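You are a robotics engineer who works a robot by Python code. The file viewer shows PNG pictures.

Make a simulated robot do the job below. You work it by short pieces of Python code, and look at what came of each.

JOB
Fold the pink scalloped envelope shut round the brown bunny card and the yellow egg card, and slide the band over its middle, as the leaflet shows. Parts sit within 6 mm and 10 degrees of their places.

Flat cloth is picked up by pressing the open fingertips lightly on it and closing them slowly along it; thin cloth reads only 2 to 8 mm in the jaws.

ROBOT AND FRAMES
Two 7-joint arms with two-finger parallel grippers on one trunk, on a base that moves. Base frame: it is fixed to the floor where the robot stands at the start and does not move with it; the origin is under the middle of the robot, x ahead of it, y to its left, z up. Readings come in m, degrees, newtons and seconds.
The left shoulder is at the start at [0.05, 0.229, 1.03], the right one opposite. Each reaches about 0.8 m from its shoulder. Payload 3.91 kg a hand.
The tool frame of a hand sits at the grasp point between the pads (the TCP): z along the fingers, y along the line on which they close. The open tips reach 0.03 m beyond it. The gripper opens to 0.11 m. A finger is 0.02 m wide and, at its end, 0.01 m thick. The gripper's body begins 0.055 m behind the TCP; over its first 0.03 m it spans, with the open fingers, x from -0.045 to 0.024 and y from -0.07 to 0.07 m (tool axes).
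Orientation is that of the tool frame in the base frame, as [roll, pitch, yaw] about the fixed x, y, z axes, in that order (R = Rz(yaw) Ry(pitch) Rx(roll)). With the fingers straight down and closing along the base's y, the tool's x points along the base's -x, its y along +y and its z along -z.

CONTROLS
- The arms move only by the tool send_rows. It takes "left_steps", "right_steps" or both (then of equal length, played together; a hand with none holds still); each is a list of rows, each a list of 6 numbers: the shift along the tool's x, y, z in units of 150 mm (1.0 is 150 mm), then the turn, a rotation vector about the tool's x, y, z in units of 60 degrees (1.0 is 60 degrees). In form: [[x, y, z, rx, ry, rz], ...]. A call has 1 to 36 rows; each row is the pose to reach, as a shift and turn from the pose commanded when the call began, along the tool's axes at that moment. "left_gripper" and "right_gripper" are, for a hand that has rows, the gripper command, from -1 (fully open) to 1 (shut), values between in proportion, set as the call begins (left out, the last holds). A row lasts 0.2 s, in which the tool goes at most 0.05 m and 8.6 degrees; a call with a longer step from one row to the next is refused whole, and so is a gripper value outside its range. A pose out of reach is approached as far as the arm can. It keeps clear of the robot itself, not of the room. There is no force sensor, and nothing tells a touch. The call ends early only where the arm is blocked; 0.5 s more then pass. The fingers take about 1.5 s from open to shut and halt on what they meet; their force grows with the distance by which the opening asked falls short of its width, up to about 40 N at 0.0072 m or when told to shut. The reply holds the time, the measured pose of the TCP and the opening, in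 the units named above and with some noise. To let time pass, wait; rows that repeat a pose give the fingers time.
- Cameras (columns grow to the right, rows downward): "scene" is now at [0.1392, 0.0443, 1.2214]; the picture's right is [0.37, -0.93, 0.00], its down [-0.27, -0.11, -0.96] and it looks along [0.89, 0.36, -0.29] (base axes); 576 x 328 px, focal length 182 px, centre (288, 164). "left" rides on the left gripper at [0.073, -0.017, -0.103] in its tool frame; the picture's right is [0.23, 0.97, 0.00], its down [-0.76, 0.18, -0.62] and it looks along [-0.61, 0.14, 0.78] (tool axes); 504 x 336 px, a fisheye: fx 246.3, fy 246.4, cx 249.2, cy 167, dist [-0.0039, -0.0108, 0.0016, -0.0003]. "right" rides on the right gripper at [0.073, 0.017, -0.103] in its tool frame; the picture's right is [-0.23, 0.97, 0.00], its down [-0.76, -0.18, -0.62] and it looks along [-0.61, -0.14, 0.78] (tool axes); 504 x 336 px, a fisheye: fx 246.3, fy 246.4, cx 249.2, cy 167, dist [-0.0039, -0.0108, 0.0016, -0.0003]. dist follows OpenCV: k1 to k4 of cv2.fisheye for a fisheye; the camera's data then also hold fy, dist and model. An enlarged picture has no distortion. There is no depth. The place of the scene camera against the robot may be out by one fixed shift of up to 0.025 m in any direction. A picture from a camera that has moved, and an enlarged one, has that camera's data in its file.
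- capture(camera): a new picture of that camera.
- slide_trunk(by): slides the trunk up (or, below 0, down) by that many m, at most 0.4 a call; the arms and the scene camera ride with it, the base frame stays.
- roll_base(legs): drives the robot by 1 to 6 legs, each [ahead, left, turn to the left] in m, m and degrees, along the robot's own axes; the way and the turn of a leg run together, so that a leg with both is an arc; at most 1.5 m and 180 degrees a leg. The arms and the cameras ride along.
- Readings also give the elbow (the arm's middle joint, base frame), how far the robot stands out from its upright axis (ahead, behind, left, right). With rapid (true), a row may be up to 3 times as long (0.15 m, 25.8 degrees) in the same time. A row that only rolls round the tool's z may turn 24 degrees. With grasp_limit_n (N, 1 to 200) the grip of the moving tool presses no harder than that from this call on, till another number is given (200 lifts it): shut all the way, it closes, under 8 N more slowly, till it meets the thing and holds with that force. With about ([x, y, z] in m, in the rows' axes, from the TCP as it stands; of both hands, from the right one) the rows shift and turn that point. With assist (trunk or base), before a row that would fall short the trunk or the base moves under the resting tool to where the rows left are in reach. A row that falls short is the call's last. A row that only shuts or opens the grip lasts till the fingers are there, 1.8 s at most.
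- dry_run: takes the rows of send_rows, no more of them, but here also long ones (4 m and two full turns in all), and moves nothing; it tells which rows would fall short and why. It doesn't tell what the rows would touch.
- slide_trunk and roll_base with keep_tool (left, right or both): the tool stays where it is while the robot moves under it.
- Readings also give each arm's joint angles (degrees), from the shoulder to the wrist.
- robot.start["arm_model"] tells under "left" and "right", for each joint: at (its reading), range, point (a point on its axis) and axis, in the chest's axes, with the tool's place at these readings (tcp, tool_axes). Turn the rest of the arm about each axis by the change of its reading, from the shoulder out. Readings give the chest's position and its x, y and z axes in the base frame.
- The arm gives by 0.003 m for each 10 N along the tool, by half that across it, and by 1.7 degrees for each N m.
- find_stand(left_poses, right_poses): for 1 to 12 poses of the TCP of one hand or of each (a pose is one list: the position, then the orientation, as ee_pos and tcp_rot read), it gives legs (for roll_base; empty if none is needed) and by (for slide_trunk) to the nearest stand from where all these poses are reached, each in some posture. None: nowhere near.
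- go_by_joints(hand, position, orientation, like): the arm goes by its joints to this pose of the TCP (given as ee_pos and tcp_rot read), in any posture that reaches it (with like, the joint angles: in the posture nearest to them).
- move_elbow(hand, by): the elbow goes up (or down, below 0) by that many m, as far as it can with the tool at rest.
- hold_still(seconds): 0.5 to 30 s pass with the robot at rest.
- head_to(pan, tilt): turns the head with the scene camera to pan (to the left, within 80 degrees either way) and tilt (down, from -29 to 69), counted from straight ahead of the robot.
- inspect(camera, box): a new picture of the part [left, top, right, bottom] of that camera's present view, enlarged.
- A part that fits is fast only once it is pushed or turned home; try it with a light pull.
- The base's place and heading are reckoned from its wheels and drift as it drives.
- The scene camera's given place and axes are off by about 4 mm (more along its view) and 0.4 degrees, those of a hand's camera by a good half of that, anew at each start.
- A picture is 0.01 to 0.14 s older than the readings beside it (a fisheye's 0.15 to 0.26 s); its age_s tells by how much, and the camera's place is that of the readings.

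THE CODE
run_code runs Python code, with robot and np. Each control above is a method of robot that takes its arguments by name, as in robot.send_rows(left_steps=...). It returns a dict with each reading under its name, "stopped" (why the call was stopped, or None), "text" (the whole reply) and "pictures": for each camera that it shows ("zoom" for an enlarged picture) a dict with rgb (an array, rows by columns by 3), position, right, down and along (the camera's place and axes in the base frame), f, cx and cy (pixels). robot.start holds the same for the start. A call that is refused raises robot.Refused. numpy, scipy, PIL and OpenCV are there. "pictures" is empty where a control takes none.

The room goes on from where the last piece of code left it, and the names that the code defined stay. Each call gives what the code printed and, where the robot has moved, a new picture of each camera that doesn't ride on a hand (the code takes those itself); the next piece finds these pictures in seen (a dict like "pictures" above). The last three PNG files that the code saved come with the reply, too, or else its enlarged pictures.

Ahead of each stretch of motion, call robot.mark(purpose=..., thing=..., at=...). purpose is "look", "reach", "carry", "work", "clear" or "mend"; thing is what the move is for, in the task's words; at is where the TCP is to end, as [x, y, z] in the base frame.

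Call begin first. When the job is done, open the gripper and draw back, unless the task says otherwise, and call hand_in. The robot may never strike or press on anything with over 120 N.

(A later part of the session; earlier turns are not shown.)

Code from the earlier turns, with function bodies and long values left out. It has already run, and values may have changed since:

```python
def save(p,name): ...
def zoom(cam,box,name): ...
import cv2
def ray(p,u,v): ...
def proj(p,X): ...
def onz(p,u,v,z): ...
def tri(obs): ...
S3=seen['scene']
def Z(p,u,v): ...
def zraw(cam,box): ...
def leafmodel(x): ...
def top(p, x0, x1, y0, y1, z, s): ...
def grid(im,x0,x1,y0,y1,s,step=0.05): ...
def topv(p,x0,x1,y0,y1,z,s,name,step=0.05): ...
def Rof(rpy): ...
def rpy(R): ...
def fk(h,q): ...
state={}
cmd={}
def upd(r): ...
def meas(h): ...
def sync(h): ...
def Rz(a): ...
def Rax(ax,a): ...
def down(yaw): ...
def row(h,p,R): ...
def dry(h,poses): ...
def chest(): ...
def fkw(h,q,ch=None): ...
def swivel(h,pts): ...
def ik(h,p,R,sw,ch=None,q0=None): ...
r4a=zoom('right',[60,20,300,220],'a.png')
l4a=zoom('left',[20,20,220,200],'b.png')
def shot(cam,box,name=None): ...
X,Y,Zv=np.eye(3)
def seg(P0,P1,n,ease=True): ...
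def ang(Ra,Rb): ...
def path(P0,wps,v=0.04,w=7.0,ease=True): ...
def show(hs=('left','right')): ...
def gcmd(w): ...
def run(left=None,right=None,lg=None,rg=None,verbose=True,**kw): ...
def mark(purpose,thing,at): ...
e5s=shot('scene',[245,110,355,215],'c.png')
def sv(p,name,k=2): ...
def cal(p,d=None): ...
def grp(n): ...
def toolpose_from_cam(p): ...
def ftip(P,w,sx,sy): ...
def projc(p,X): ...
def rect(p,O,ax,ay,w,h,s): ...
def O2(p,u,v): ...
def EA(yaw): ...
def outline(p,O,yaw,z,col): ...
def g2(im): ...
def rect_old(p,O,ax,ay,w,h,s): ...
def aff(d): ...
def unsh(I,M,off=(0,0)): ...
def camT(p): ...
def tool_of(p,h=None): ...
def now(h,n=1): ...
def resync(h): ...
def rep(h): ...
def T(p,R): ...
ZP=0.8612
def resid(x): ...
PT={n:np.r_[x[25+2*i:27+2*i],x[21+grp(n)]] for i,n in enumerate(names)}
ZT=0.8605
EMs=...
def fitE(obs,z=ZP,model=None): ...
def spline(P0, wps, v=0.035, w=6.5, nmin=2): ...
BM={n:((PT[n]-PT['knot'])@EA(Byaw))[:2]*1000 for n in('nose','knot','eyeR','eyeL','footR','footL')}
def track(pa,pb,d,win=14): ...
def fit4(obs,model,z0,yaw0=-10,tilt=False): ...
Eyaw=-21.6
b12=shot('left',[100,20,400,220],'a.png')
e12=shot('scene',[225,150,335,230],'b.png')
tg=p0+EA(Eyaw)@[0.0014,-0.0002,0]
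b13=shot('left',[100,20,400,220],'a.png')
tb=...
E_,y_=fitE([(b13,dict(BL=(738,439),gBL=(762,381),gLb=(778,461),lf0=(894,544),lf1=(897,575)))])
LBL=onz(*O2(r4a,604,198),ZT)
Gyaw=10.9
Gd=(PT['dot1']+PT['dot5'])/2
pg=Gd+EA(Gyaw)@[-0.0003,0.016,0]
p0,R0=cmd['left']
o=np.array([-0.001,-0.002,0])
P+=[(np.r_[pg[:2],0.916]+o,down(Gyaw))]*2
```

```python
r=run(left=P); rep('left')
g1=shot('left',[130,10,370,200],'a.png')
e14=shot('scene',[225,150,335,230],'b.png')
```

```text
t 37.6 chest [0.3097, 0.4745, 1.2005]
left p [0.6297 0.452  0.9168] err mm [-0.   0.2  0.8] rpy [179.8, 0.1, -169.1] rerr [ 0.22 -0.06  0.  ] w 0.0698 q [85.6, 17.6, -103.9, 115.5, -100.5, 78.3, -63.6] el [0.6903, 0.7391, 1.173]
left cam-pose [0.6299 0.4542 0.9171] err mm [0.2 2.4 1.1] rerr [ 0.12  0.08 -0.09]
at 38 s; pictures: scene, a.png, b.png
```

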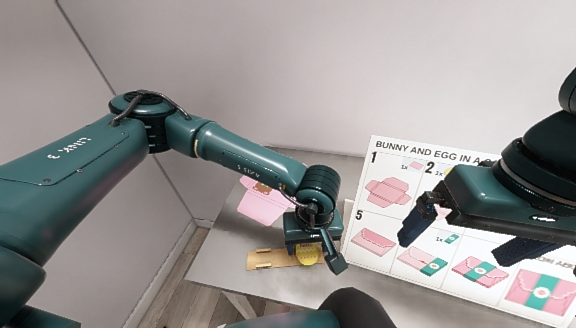

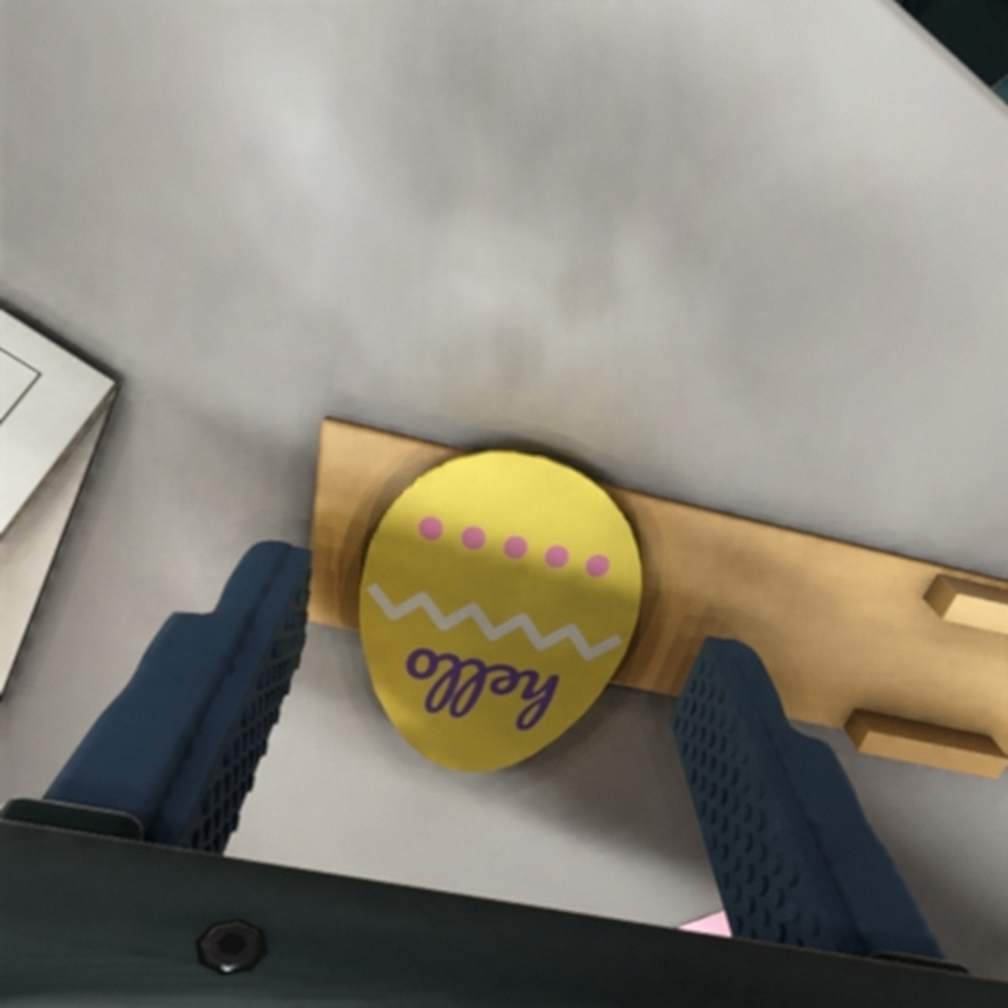

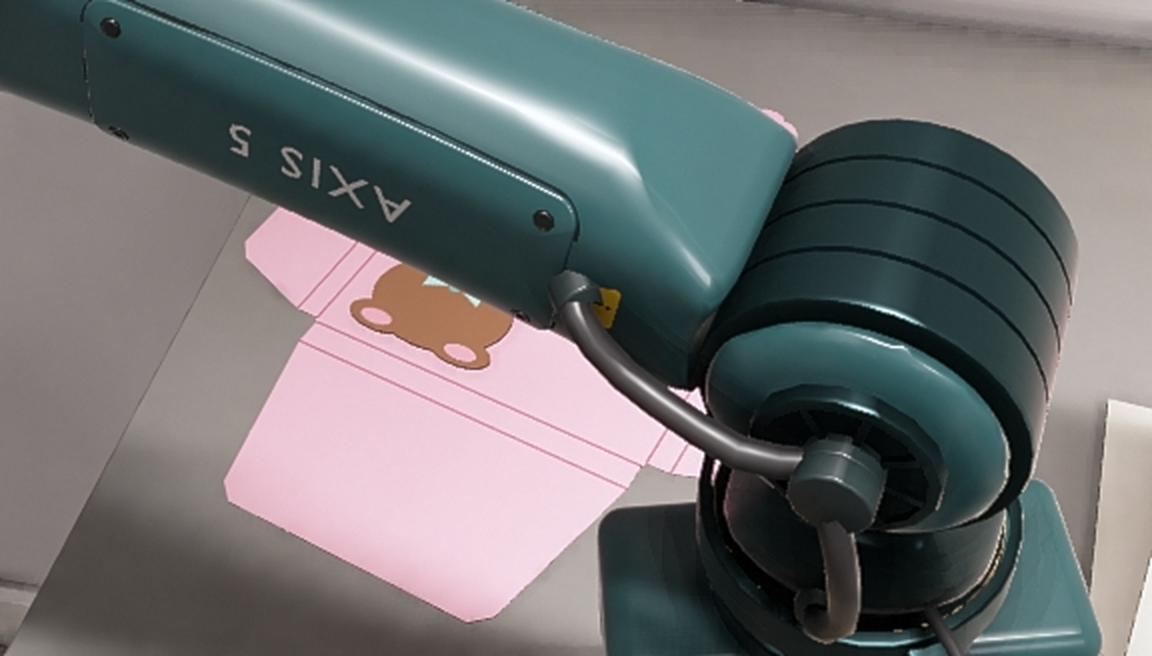

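```python
GM={'d1':(-15.9,0),'d2':(-7.95,0),'d3':(0,0),'d4':(7.95,0),'d5':(15.9,0)}
print(np.linalg.norm(PT['dot1']-PT['dot5']))
gp=dict(d1=(597,566),d2=(556,556),d3=(515,547),d4=(473,537),d5=(431,528))
t=fit4([(g1,gp)],GM,0.876,11)
Gd,Gy=fitE([(g1,gp)],0.8763,GM)
def eggfit(p,z,Gd,Gy):
    s=4000; A=EA(Gy); im=rect(p,np.r_[Gd[:2],z]-A[:,0]*0.04+A[:,1]*0.065,A[:,0],-A[:,1],0.08,0.09,s)
    hsv=cv2.cvtColor(im,cv2.COLOR_RGB2HSV); m=((hsv[...,0]>21)&(hsv[...,0]<38)&(hsv[...,1]>90)).astype(np.uint8)
    c=max(cv2.findContours(m,cv2.RETR_EXTERNAL,cv2.CHAIN_APPROX_NONE)[0],key=len)[:,0,:]
    c=np.c_[(c[:,0]+0.5)/s-0.04,0.065-(c[:,1]+0.5)/s]; print('outline',c.min(0),c.max(0)); return c
eggfit(g1,0.8763,Gd,Gy)
Pn=tool_of(g1); err=Pn[0]-cmd['left'][0]
tg=Gd+EA(Gy)@[0,0.016,0]; tg[2]=0.8763-0.0038+0.03; tg=tg-err*[1,1,0.3]
print(tg)
mark('reach','yellow egg card',tg)
r=run(left=path(cmd['left'],[(tg,down(Gy))],v=0.006),lg=0.064,verbose=False); Pn=rep('left')
if Pn[0][2]<0.9036:
    r=run(left=[cmd['left']],lg=0.0,grasp_limit_n=6); rep('left')
g2_=shot('left',[130,10,370,200],'a.png')
```

```text
0.03184597482563461
fit [ 0.6152  0.4508  0.8759 10.6132] rms px 0.28
centre [0.6151 0.4507] yaw 10.60 max res mm 0.11
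outline [-0.0271 -0.0181] [0.0266 0.0541]
[0.6306 0.4512 0.9022]
left cam-pose [0.6318 0.4542 0.9023] err mm [1.1 2.9 0.1] rerr [0.14 0.04 0.23]
t 39.7 chest [0.3097, 0.4744, 1.2005]
left p [0.6311 0.4518 0.9023] err mm [0.5 0.6 0.1] rpy [179.8, 0.0, -169.4] rerr [0.2  0.04 0.  ] w 0.0537 q [84.1, 17.3, -105.3, 114.3, -102.4, 77.1, -64.3] el [0.6916, 0.736, 1.1643]
left cam-pose [0.6313 0.4531 0.9026] err mm [0.6 1.8 0.4] rerr [ 0.23  0.19 -0.12]
at 40 s; pictures: scene, a.png
```

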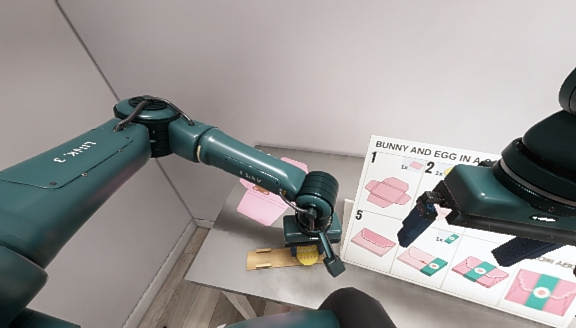

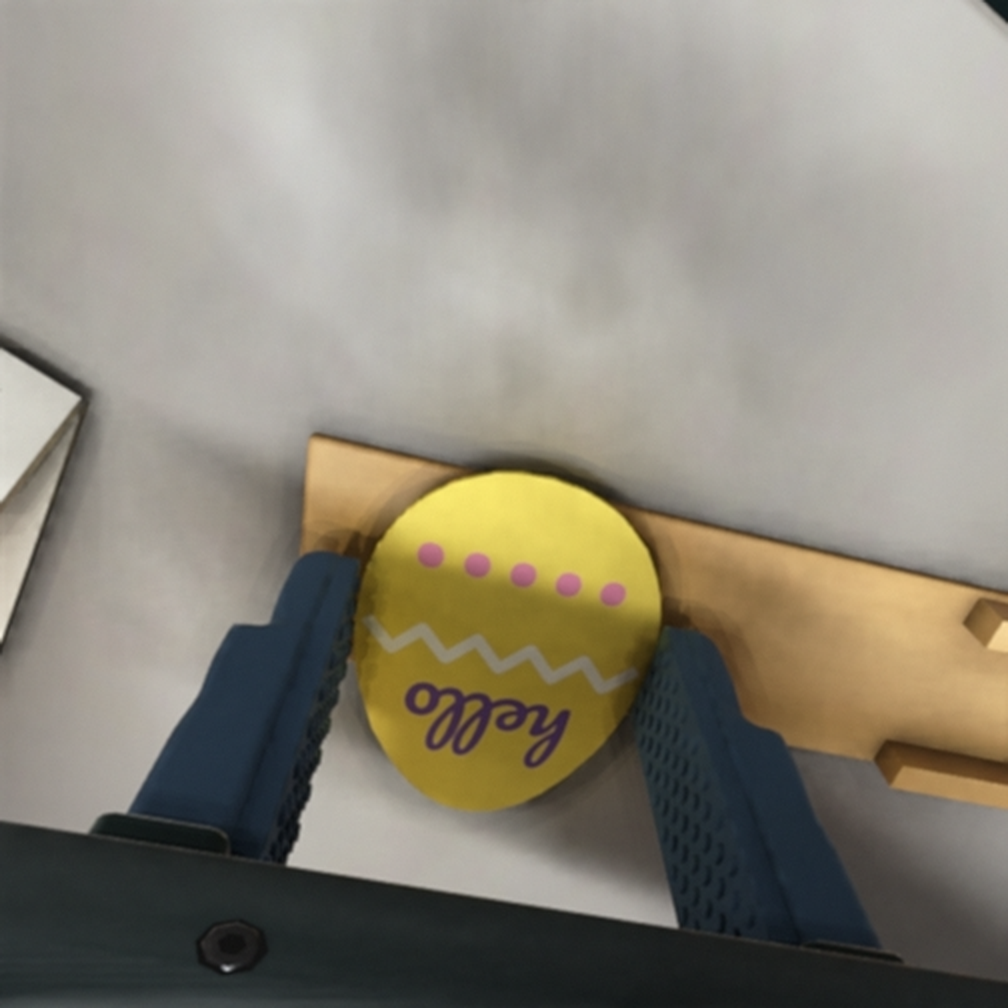

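```python
gp2=dict(d1=(613,594),d2=(568,585),d3=(523,575),d4=(477,565),d5=(431,555))
Gd,Gy=fitE([(g2_,gp2)],0.8763,GM)
Pn=tool_of(g2_); kt=Pn[1].T@(Gd-Pn[0]); dyaw=Gy-(rpy(Pn[1])[2]+180)%360; print('dot in tool',kt,'dyaw',dyaw)
Ec=np.array([0.845,0.5603,ZP]); Eyaw=-21.7
Rp=down(Eyaw-dyaw); kn=Ec+EA(Eyaw)@[0.037,-0.0185,0]; pp=kn-Rp@kt-[0.0006,0.002,0]; pp[2]=0.8925
mark('carry','yellow egg card',pp)
p0,R0=cmd['left']
P=spline(cmd['left'],[(p0+[0,0.001,0.015],R0),(p0+[0.04,0.03,0.04],down(3)),(pp+[-0.04,-0.005,0.035],down(-17)),(pp+[0,0,0.009],Rp)],v=0.03)
P+= [(pp+[0,0,0.008],Rp)]*2
print(len(P),dry('left',P))
r=run(left=P); rep('left')
g3=shot('left',[100,20,400,220],'a.png')
e15=shot('scene',[225,150,335,230],'b.png')
```

```text
centre [0.6149 0.4503] yaw 10.69 max res mm 0.11
dot in tool [0.0165 0.0001 0.0264] dyaw 0.21866891051755566
12 every row is in reach
t 42.2 chest [0.3095, 0.4745, 1.2005]
left p [0.8287 0.5254 0.9014] err mm [-0.1  0.9  0.9] rpy [-179.9, -0.2, 158.0] rerr [-0.02  0.22 -0.08] w 0.0537 q [84.4, 24.5, -101.9, 80.9, -92.7, 75.1, -138.8] el [0.6791, 0.7747, 1.1687]
left cam-pose [0.8299 0.5271 0.9003] err mm [ 1.   2.6 -0.2] rerr [ 0.06  0.23 -0.17]
at 42 s; pictures: scene, a.png, b.png
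```

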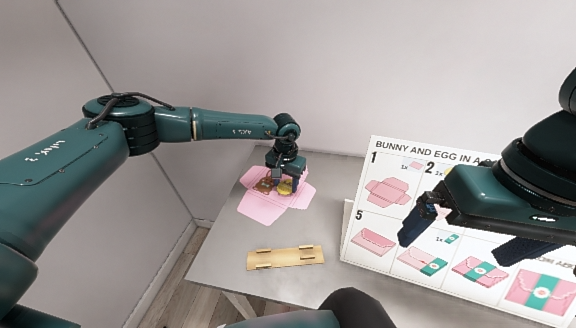

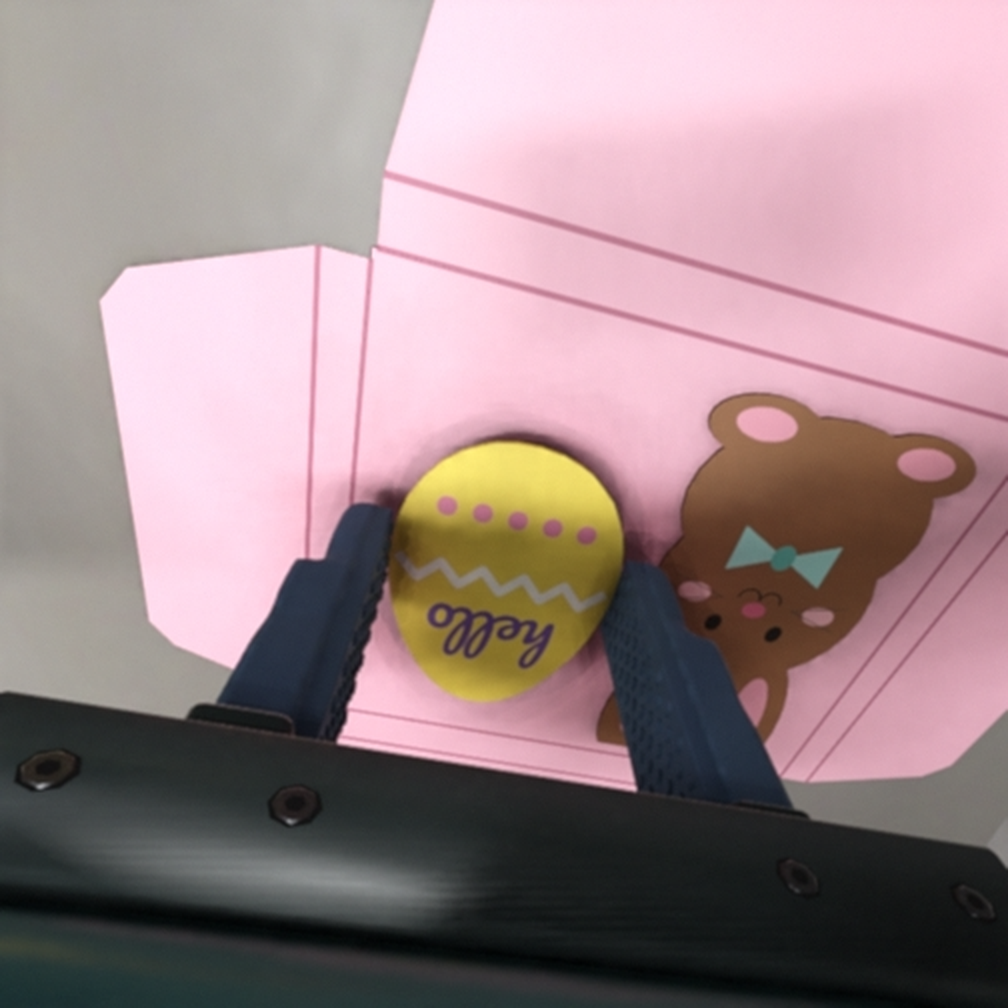

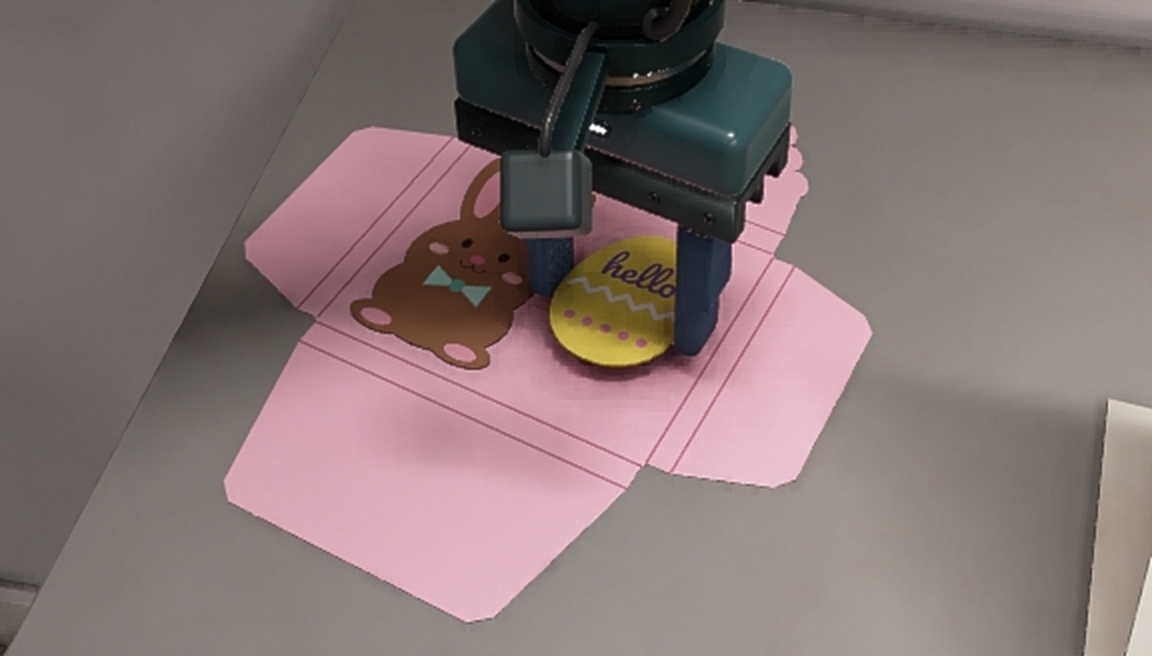

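```python
Pn=tool_of(g3)
Gd,Gy=fitE([(g3,dict(d1=(586,536),d2=(552,528),d3=(518,520),d4=(483,513),d5=(447,505)))],Pn[0][2]-0.0264,GM)
t=fit4([(g3,dict(BR=(374,249),gBR=(385,174),gRb=(319,246),rf0=(126,267),rf1=(100,300),rf2=(149,620),gLt=(807,781)))],EMs,ZP,-22)
E_,y_=fitE([(g3,dict(BR=(374,249),gBR=(385,174),gRb=(319,246),rf0=(126,267),rf1=(100,300),rf2=(149,620),gLt=(807,781)))])
Bk,By=fitE([(g3,dict(nose=(752,610),knot=(784,558),eyeR=(712,622),eyeL=(773,634),footR=(767,424),footL=(926,464)))],ZP+0.001,BM)
ge=(Gd-E_)@EA(y_)*1000
print('dot in E',ge,Gy-y_,'knot in E',(Bk-E_)@EA(y_)*1000,By-y_)
p0,R0=cmd['left']
tg=p0+EA(Eyaw)@np.r_[np.clip((np.array([37,-18.5])-ge[:2])/1000,-0.003,0.003),0]; tg[2]=0.8927
mark('carry','yellow egg card',tg)
r=run(left=path(cmd['left'],[(tg,R0)],v=0.004),verbose=False)
mark('clear','yellow egg card',tg+[0,0,0.03])
r=run(left=[cmd['left']],lg=0.059); rep('left')
g4=shot('left',[100,20,400,220],'a.png')
```

```text
centre [0.8145 0.5334] yaw -22.12 max res mm 0.12
fit [  0.845    0.5609   0.8604 -21.7425] rms px 1.10
centre [0.845  0.5611] yaw -21.84 max res mm 0.63
centre [0.8402 0.5982] yaw -21.72 max res mm 0.25
dot in E [ 36.9941 -17.9821  12.7202] -0.27468545759125007 knot in E [-32.6682 -18.2147   1.    ] 0.11879516802895651
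t 43.7 chest [0.3097, 0.4744, 1.2005]
left p [0.8298 0.5243 0.8925] err mm [ 1.5 -0.4 -0.2] rpy [-179.8, 0.1, 158.2] rerr [-0.22 -0.02  0.12] w 0.0587 q [83.7, 24.2, -102.2, 80.3, -93.3, 74.4, -138.8] el [0.6794, 0.7729, 1.1639]
left cam-pose [0.8298 0.5253 0.8926] err mm [ 1.4  0.6 -0.1] rerr [-0.07  0.19 -0.05]
at 44 s; pictures: scene, a.png
```

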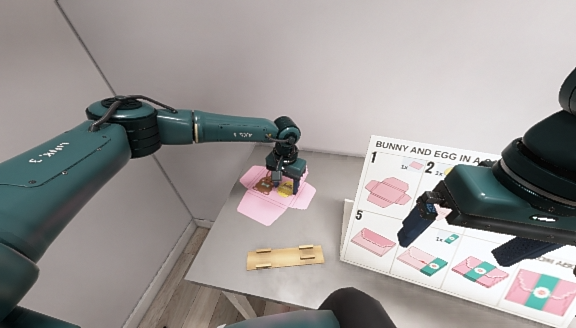

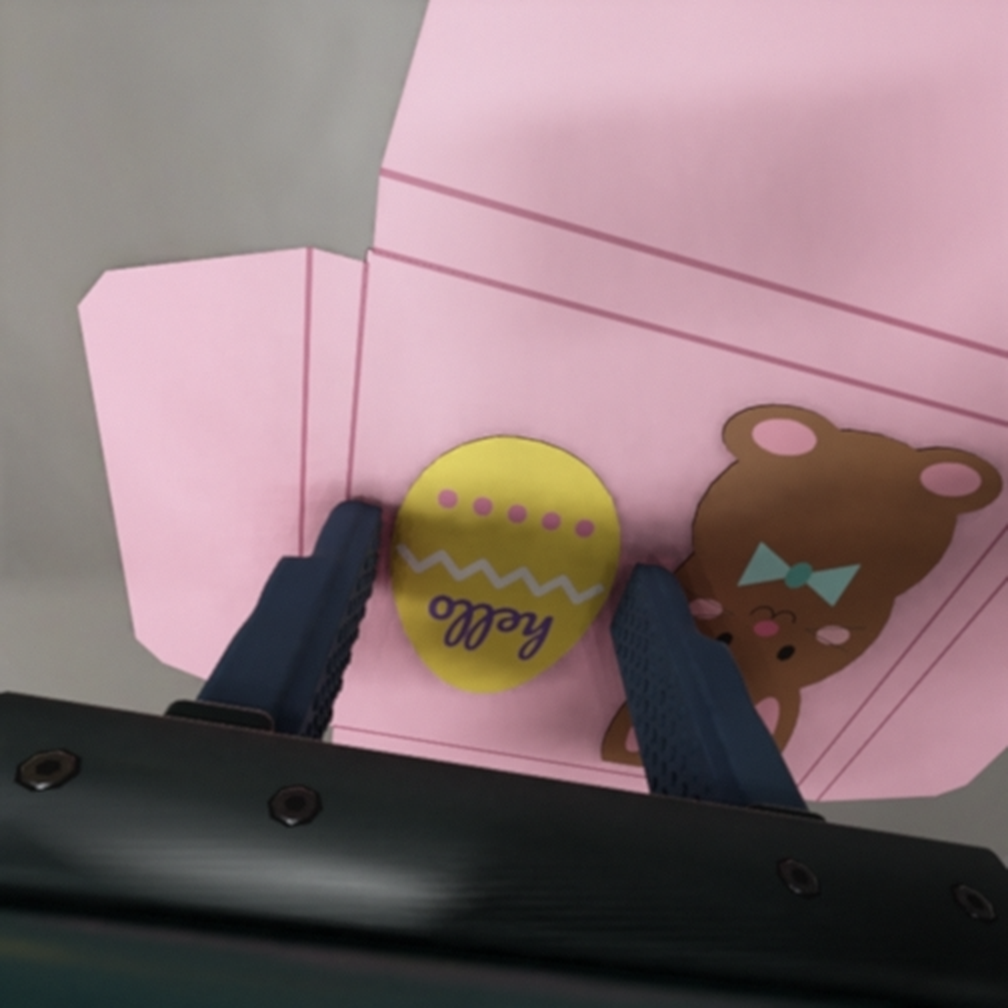

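```python
g4p=dict(BR=(369,252),gBR=(381,171),gRb=(310,247),rf0=(105,271),rf1=(78,305),rf2=(135,636),gLt=(818,800))
E_,y_=fitE([(g4,g4p)])
Gd,Gy=fitE([(g4,dict(d1=(584,528),d2=(551,521),d3=(517,514),d4=(483,506),d5=(448,498)))],ZP+0.001,GM)
print('dot in E',(Gd-E_)@EA(y_)*1000,Gy-y_)
Ec=np.array([0.845,0.5607,ZP]); Eyaw=-21.8
def Ew(a,b,c=0): return np.r_[Ec[:2],ZT]+EA(Eyaw)@np.array([a,b,c])/1000
def at(pt,R,tl): return (np.asarray(pt)-R@np.asarray(tl),R)
OFF={'left':np.array([0.0008,0.0016,0.0003]),'right':np.zeros(3)}
exw,eyw=EA(Eyaw)[:,0],EA(Eyaw)[:,1]
Rl=Rax(eyw,-3)@down(Eyaw+90); TLm=[-0.01,0,0.03]
print(Rl[:,2]@exw, Rl[:,0]@exw)
def LP(a,b,c,R,tl): 
    p,R=at(Ew(a,b,c),R,tl); return (p-OFF['left'],R)
p0,R0=cmd['left']
mark('reach','right side flap of the envelope',LP(131,0,0,Rl,TLm)[0])
P=spline(cmd['left'],[(p0+[0,0,0.012],R0),(Ew(70,0,58),down(Eyaw+50)),LP(125,0,18,Rl,TLm),LP(132,0,5,Rl,TLm)],w=7)
P+=path(P[-1],[LP(132,0,-1.2,Rl,TLm)],v=0.003)
print(len(P),dry('left',P))
```

```text
centre [0.8448 0.5594] yaw -21.77 max res mm 0.40
centre [0.8145 0.5315] yaw -21.77 max res mm 0.11
dot in E [ 37.1313 -17.8391   1.    ] -0.006384549124867078
0.052335956242943835 0.9986295347545737
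19 every row is in reach
at 44 s; pictures: scene
```

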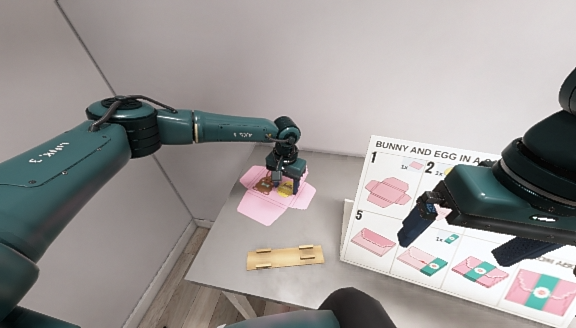

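```python
P=spline(cmd['left'],[(p0+[0,0,0.012],R0),(Ew(70,0,58),down(Eyaw+50)),LP(125,0,18,Rl,TLm),LP(132,0,5,Rl,TLm)],w=7)
r=run(left=P); rep('left')
h1=shot('left',[130,10,370,200],'a.png')
s1=shot('scene',[260,160,350,225],'b.png')
```

```text
t 47.3 chest [0.3086, 0.4734, 1.2022]
left p [0.7928 0.428  0.8974] err mm [ 0.7 -0.7  1.7] rpy [179.8, -2.9, -111.7] rerr [0.17 0.15 0.09] w 0.0587 q [82.1, 12.0, -100.1, 77.3, -93.1, 74.8, -39.6] el [0.688, 0.709, 1.1571]
left cam-pose [0.793  0.4287 0.897 ] err mm [ 0.9 -0.1  1.3] rerr [ 0.13  0.12 -0.01]
at 47 s; pictures: scene, a.png, b.png
```

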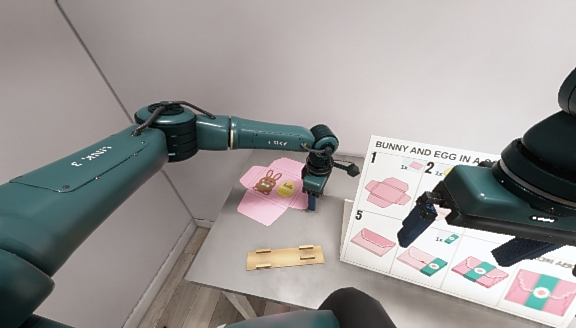

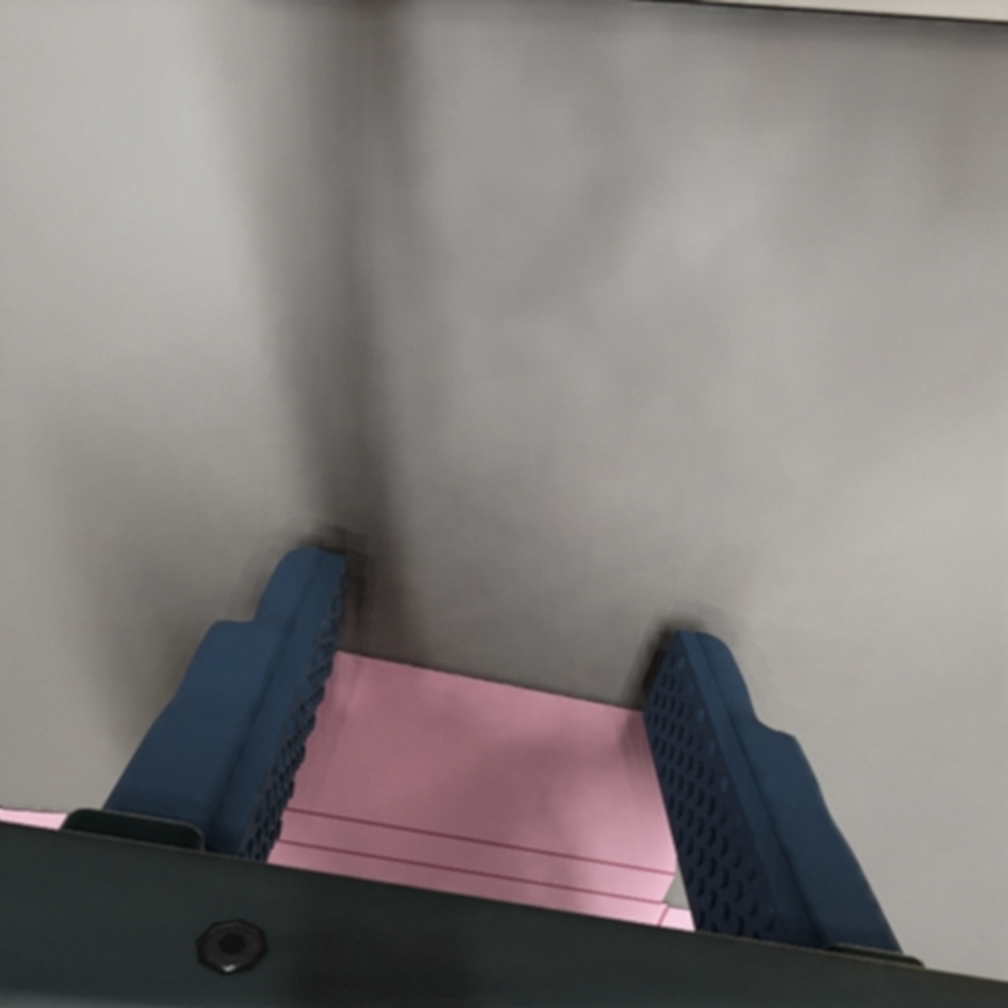

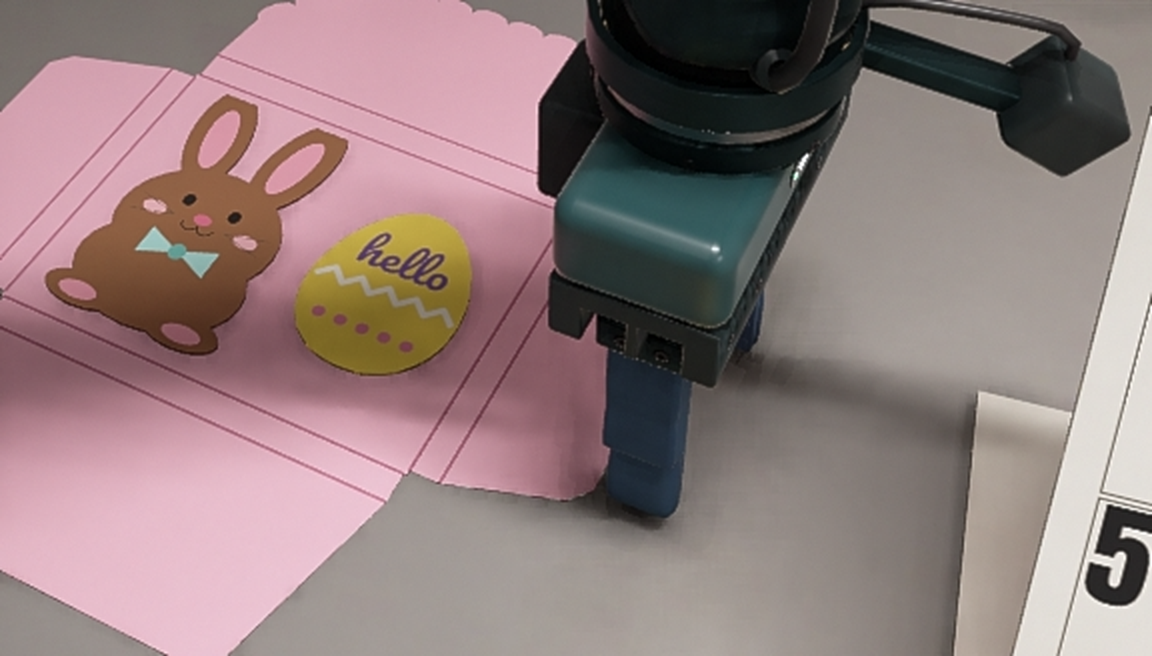

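```python
def Ecoord(Xw): return (np.asarray(Xw)-np.r_[Ec[:2],ZT])@EA(Eyaw)*1000
def tipE(h,tl):
    P=now(h); return Ecoord(P[0]+P[1]@np.asarray(tl))
print('edge',Ecoord(onz(*O2(h1,345,652),ZP)),Ecoord(onz(*O2(h1,640,711),ZP)),'tip',tipE('left',TLm))
mark('work','right side flap of the envelope',LP(122,0,0,Rl,TLm)[0])
P=path(cmd['left'],[LP(131,0,-1.6,Rl,TLm)],v=0.003)
P+=path(P[-1],[LP(121.5,0,-1.6,Rl,TLm)],v=0.002,ease=False)
r=run(left=P,lg=0.05); rep('left'); print(tipE('left',TLm))
h2=shot('left',[170,70,330,190],'a.png')
s2=shot('scene',[260,160,350,225],'b.png')
```

```text
edge [132.9642  29.0661   0.7   ] [132.8493 -31.5818   0.7   ] tip [133.4693   0.6354   5.9821]
t 49.3 chest [0.3084, 0.4737, 1.2022]
left p [0.7961 0.4393 0.8899] err mm [0.1 0.8 0.8] rpy [-179.9, -3.2, -111.7] rerr [-0.22 -0.02  0.11] w 0.0504 q [81.5, 13.7, -100.2, 77.6, -93.4, 73.9, -40.9] el [0.6874, 0.7194, 1.1512]
left cam-pose [0.7963 0.4411 0.8902] err mm [0.3 2.6 1.1] rerr [-0.31  0.09  0.09]
[120.9277  -0.7836  -0.801 ]
at 49 s; pictures: scene, a.png, b.png
```

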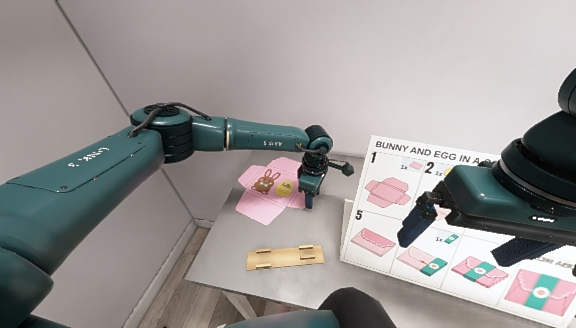

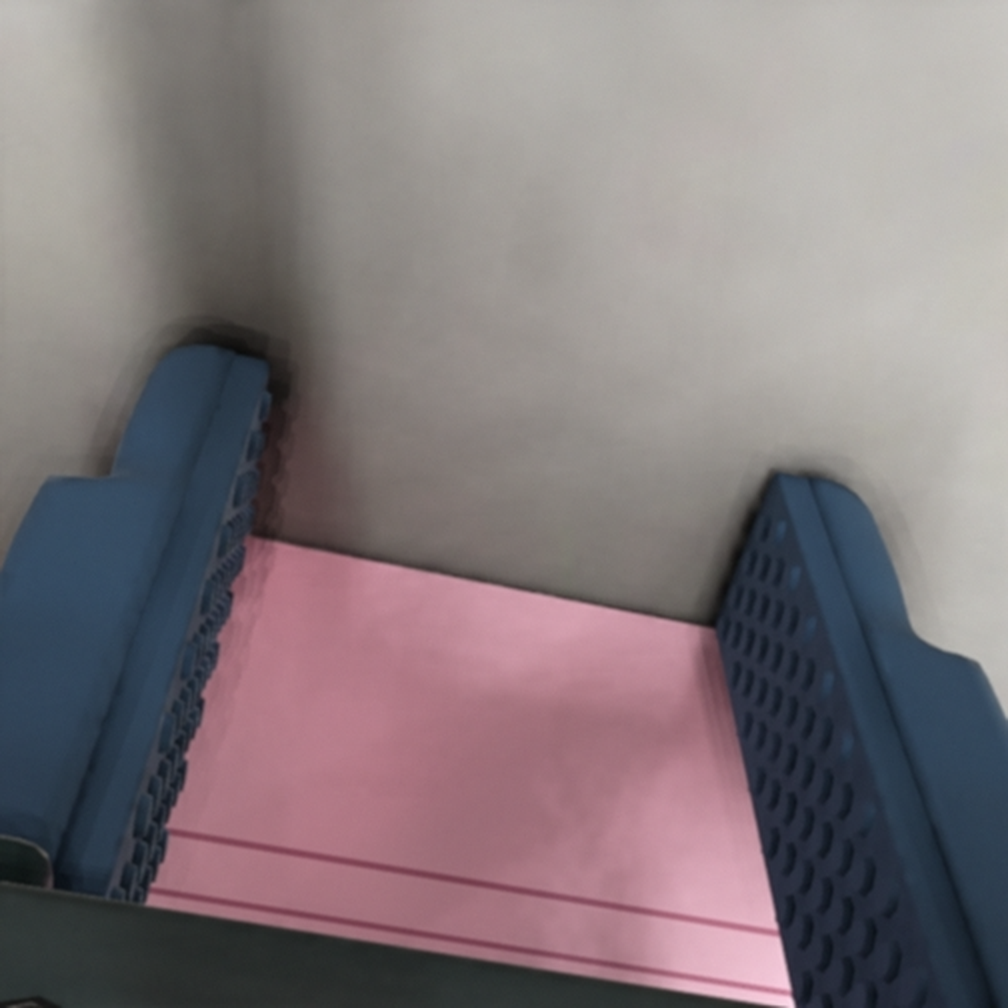

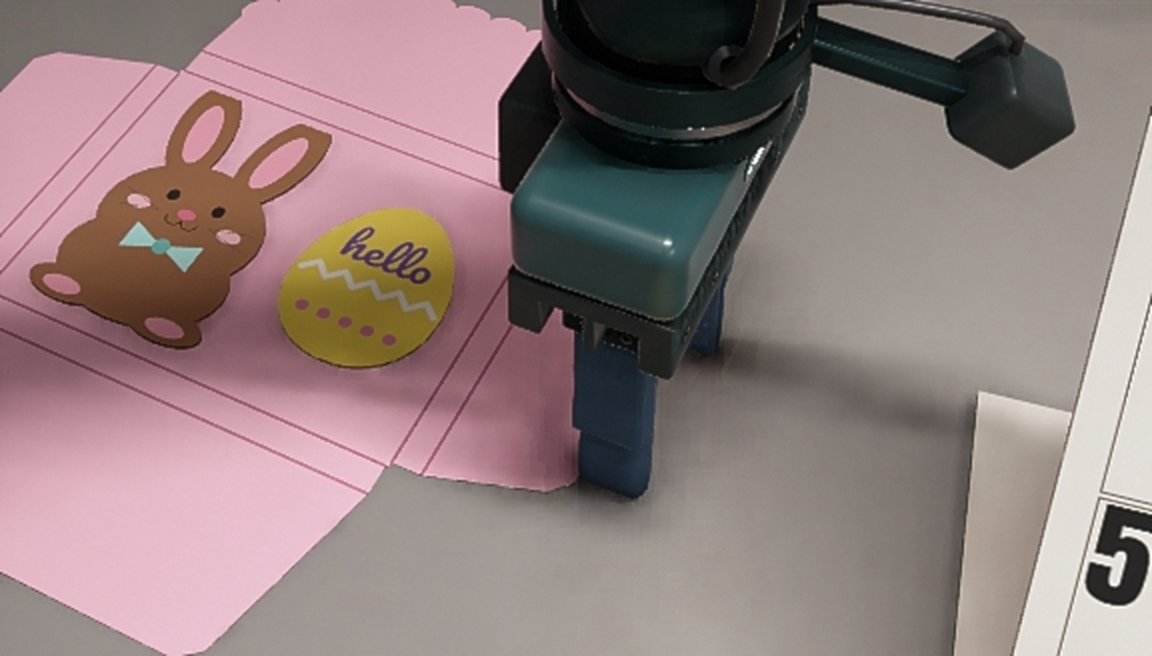

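```python
mark('work','right side flap of the envelope',LP(107,0,11,Rl,TLm)[0])
P=path(cmd['left'],[LP(107,0,11,Rl,TLm)],v=0.0025,ease=False)
r=run(left=P); rep('left'); print(tipE('left',TLm))
h3=shot('left',[170,70,330,190],'a.png')
s3=shot('scene',[260,160,350,225],'b.png')
```

```text
t 51.6 chest [0.3086, 0.4734, 1.2022]
left p [0.8012 0.4534 0.9004] err mm [-0.1  1.5 -1.3] rpy [-179.8, -3.2, -111.8] rerr [-0.26 -0.11  0.01] w 0.0504 q [82.7, 16.1, -99.7, 79.3, -92.7, 74.8, -42.0] el [0.6887, 0.7323, 1.158]
left cam-pose [0.8012 0.4534 0.9015] err mm [-0.1  1.5 -0.2] rerr [-0.28  0.06 -0.03]
[107.6417  -0.7895  10.4401]
at 52 s; pictures: scene, a.png, b.png
```

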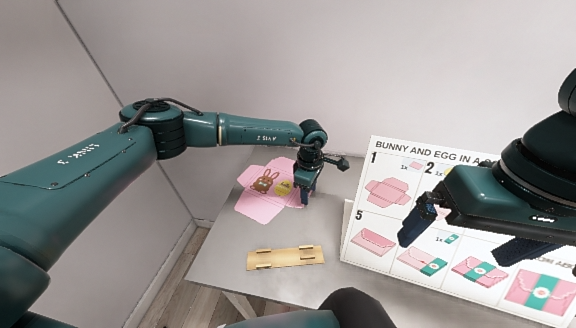

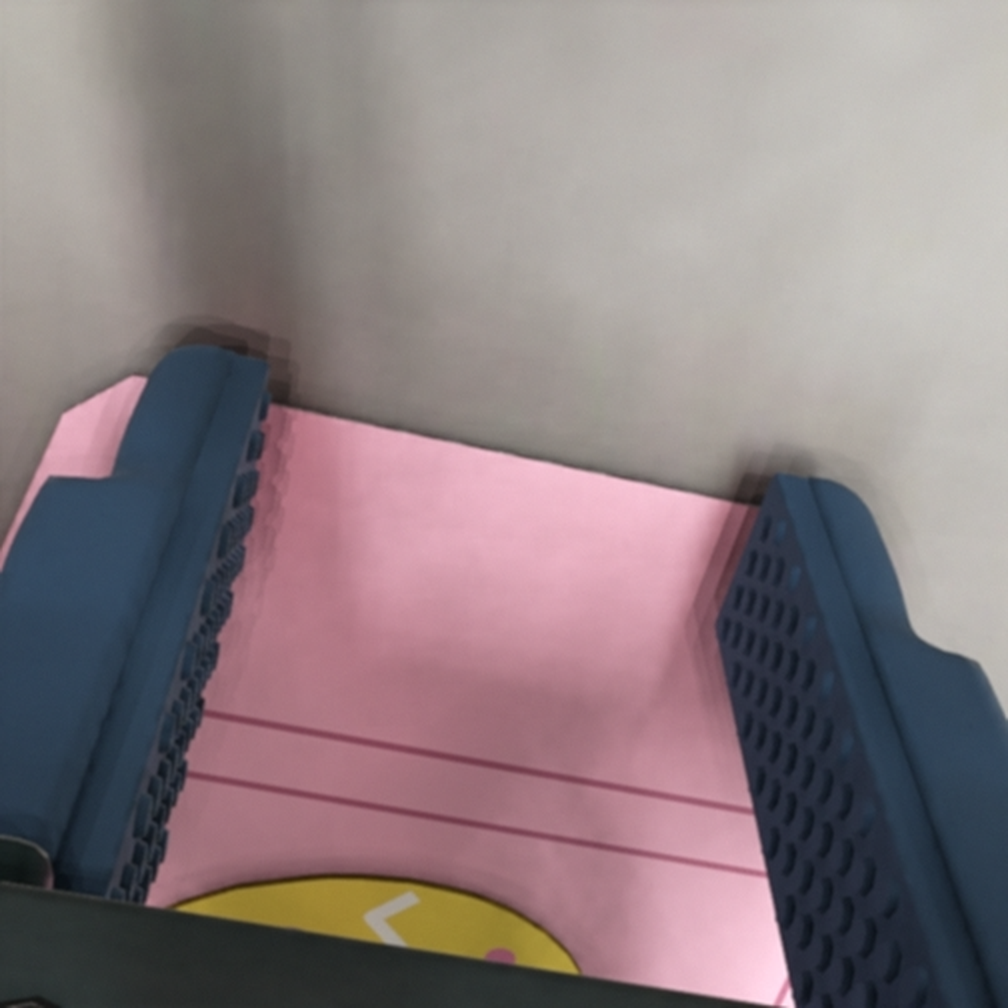

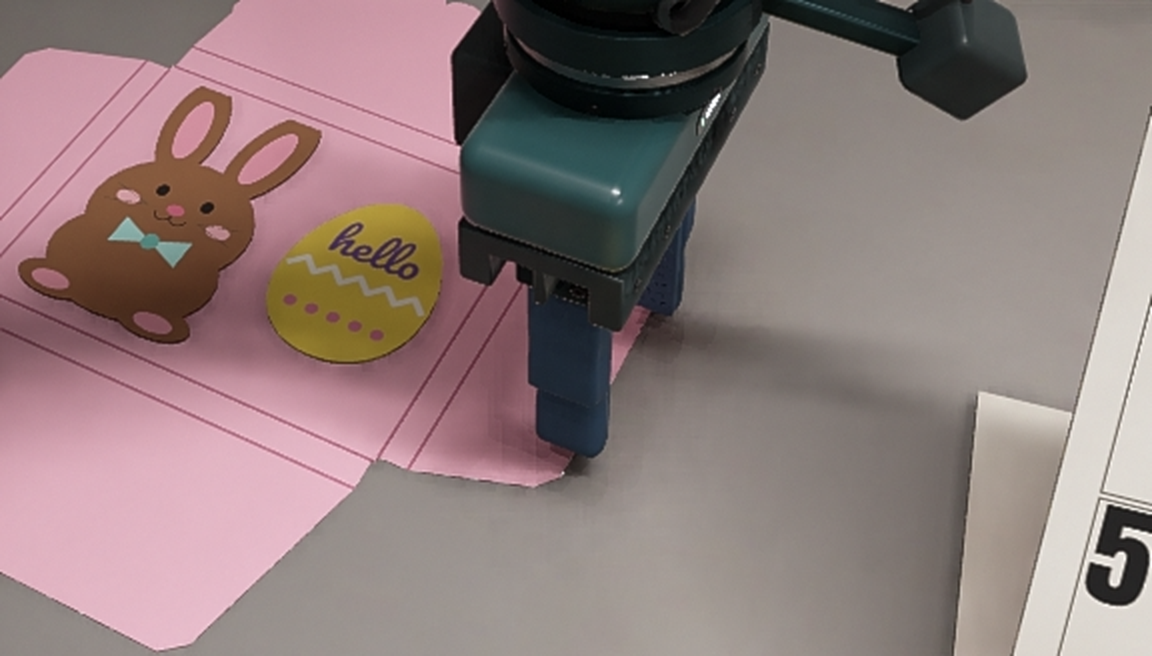

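```python
Ec,Eyaw=fitE([(s3,dict(BR=(377,461),TL=(173,67),gBR=(355,488),gTL=(195,48),gRb=(409,469),gLt=(146,61),rf0=(536,487)))])
Gd,Gy=fitE([(s3,dict(d1=(289,299),d2=(310,308),d3=(332,317),d4=(355,326),d5=(376,335)))],ZP+0.001,GM)
Bk,By=fitE([(s3,dict(nose=(176,211),knot=(149,241),eyeR=(207,208),eyeL=(163,190),footR=(152,322),footL=(52,278)))],ZP+0.001,BM)
print(Ecoord(Gd),Ecoord(Bk))
print('edge by left cam',Ecoord(onz(*O2(h3,275,404),ZP)),Ecoord(onz(*O2(h3,755,506),ZP)))
exw,eyw=EA(Eyaw)[:,0],EA(Eyaw)[:,1]
def tilted(az,tau): return Rax(Rz(az)@Y,-tau)@down(az)
Rh=tilted(Eyaw,58); print(Rh[:,2],Rh[:,0])
ph,_=at(Ew(12,-35,0),Rh,TLm); print(ph)
for sw in(-10,15,40):
    for q in ik('right',ph,Rh,sw):
        p_,R_,pts=fkw('right',q); print(sw,np.round(q),pts[3],pts[5])
print(state['right_joint angles'],swivel('right',fkw('right',state['right_joint angles'])[2]))
```

```text
centre [0.8483 0.5704] yaw -21.67 max res mm 0.75
centre [0.8183 0.5433] yaw -21.42 max res mm 0.41
centre [0.8443 0.6087] yaw -21.78 max res mm 0.39
[ 36.2978 -17.8969   1.7   ] [-34.1105 -17.9411   1.7   ]
edge by left cam [130.1962  24.6088   0.7   ] [130.0956 -29.7716   0.7   ]
[ 0.7881 -0.3132 -0.5299] [-0.4925  0.1957 -0.848 ]
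[0.7828 0.5835 0.8679]
[116.5, 54.5, -95.6, 138.3, -67.9, 89.4, -97.1] 8.094887710683851
at 52 s; pictures: none, as the robot has not moved
```

```python
h3b=shot('left',[170,70,330,190],'a.png')
for uv in[(275,404),(755,506),(205,714),(752,811),(190,774),(765,874)]: print(Ecoord(onz(*O2(h3,*uv),ZP)))
def tiltup(az,tau): return Rax(Rz(az)@Y,-tau)@down(az+180)
Rh=tiltup(Eyaw,58); TLp=[0.01,0,0.03]; print(Rh[:,2],Rh[:,0])
ph,_=at(Ew(12,-35,0),Rh,TLm); print(ph)
for sw in(-10,15,40):
    for q in ik('right',ph,Rh,sw):
        p_,R_,pts=fkw('right',q); print(sw,np.round(q),pts[3],pts[5])
```

```text
[130.1962  24.6088   0.7   ]
[130.0956 -29.7716   0.7   ]
[88.2036 27.5055  0.7   ]
[ 88.2354 -43.9116   0.7   ]
[78.4993 28.3523  0.7   ]
[ 78.2473 -49.2304   0.7   ]
[ 0.7881 -0.3132 -0.5299] [ 0.4925 -0.1957  0.848 ]
[0.7927 0.5796 0.8849]
at 52 s; pictures: a.png
```

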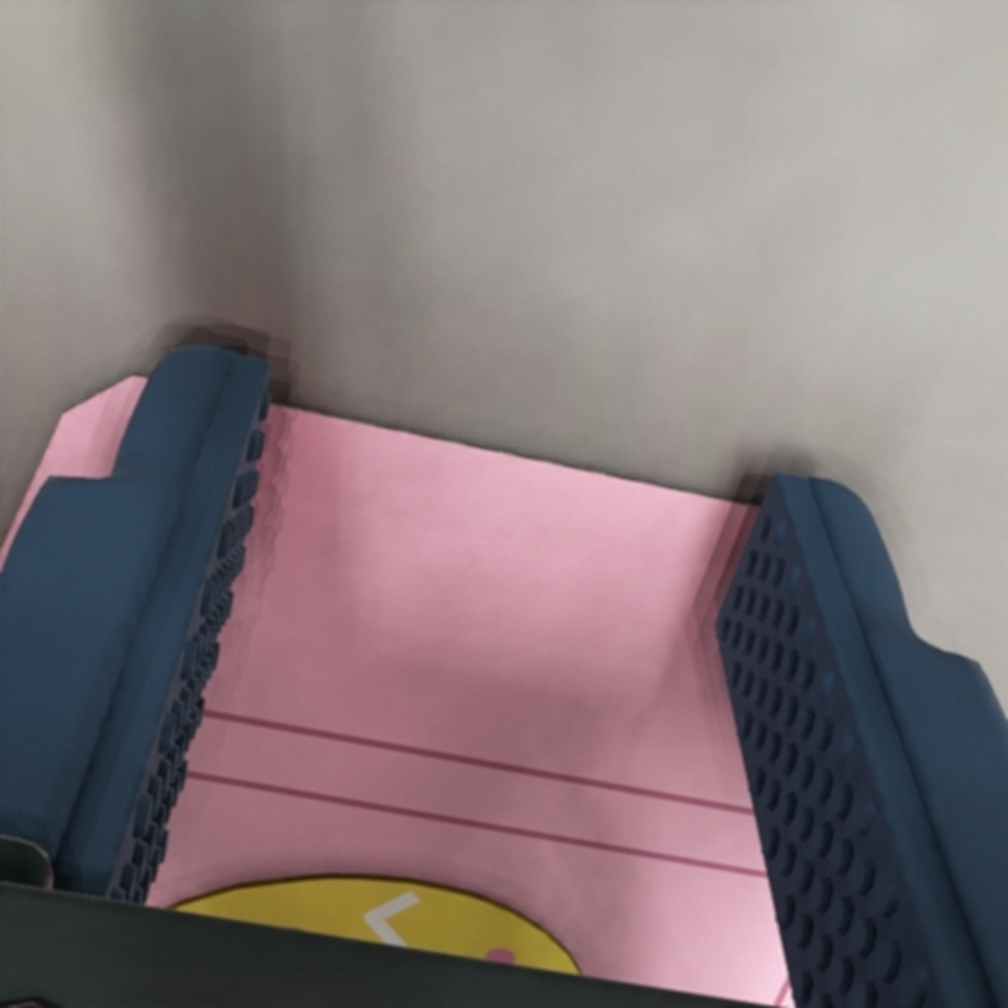

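```python
Rd=down(Eyaw)
mark('mend','right side flap of the envelope',Ew(74,36,30))
P=spline(cmd['left'],[(Ew(105,15,48)-OFF['left'],down(Eyaw+50)),(Ew(78,35,44)-OFF['left'],down(Eyaw+6)),(Ew(74.5,36,35)-OFF['left'],Rd)],w=7)
P+=[P[-1]]*2
print(len(P),dry('left',P))
r=run(left=P,lg=0.11); rep('left')
k1=shot('left',[100,20,400,220],'a.png')
s4=shot('scene',[240,155,330,220],'b.png')
```

```text
17 every row is in reach
t 55.1 chest [0.3085, 0.4734, 1.2022]
left p [0.8529 0.4867 0.8952] err mm [-0.6  0.4 -0. ] rpy [180.0, -0.1, 158.5] rerr [0.04 0.09 0.17] w 0.1097 q [82.7, 15.3, -100.5, 67.9, -91.9, 75.9, -141.9] el [0.6908, 0.7265, 1.1599]
left cam-pose [0.8542 0.487  0.8956] err mm [0.8 0.8 0.4] rerr [0.08 0.14 0.09]
at 55 s; pictures: scene, a.png, b.png
```

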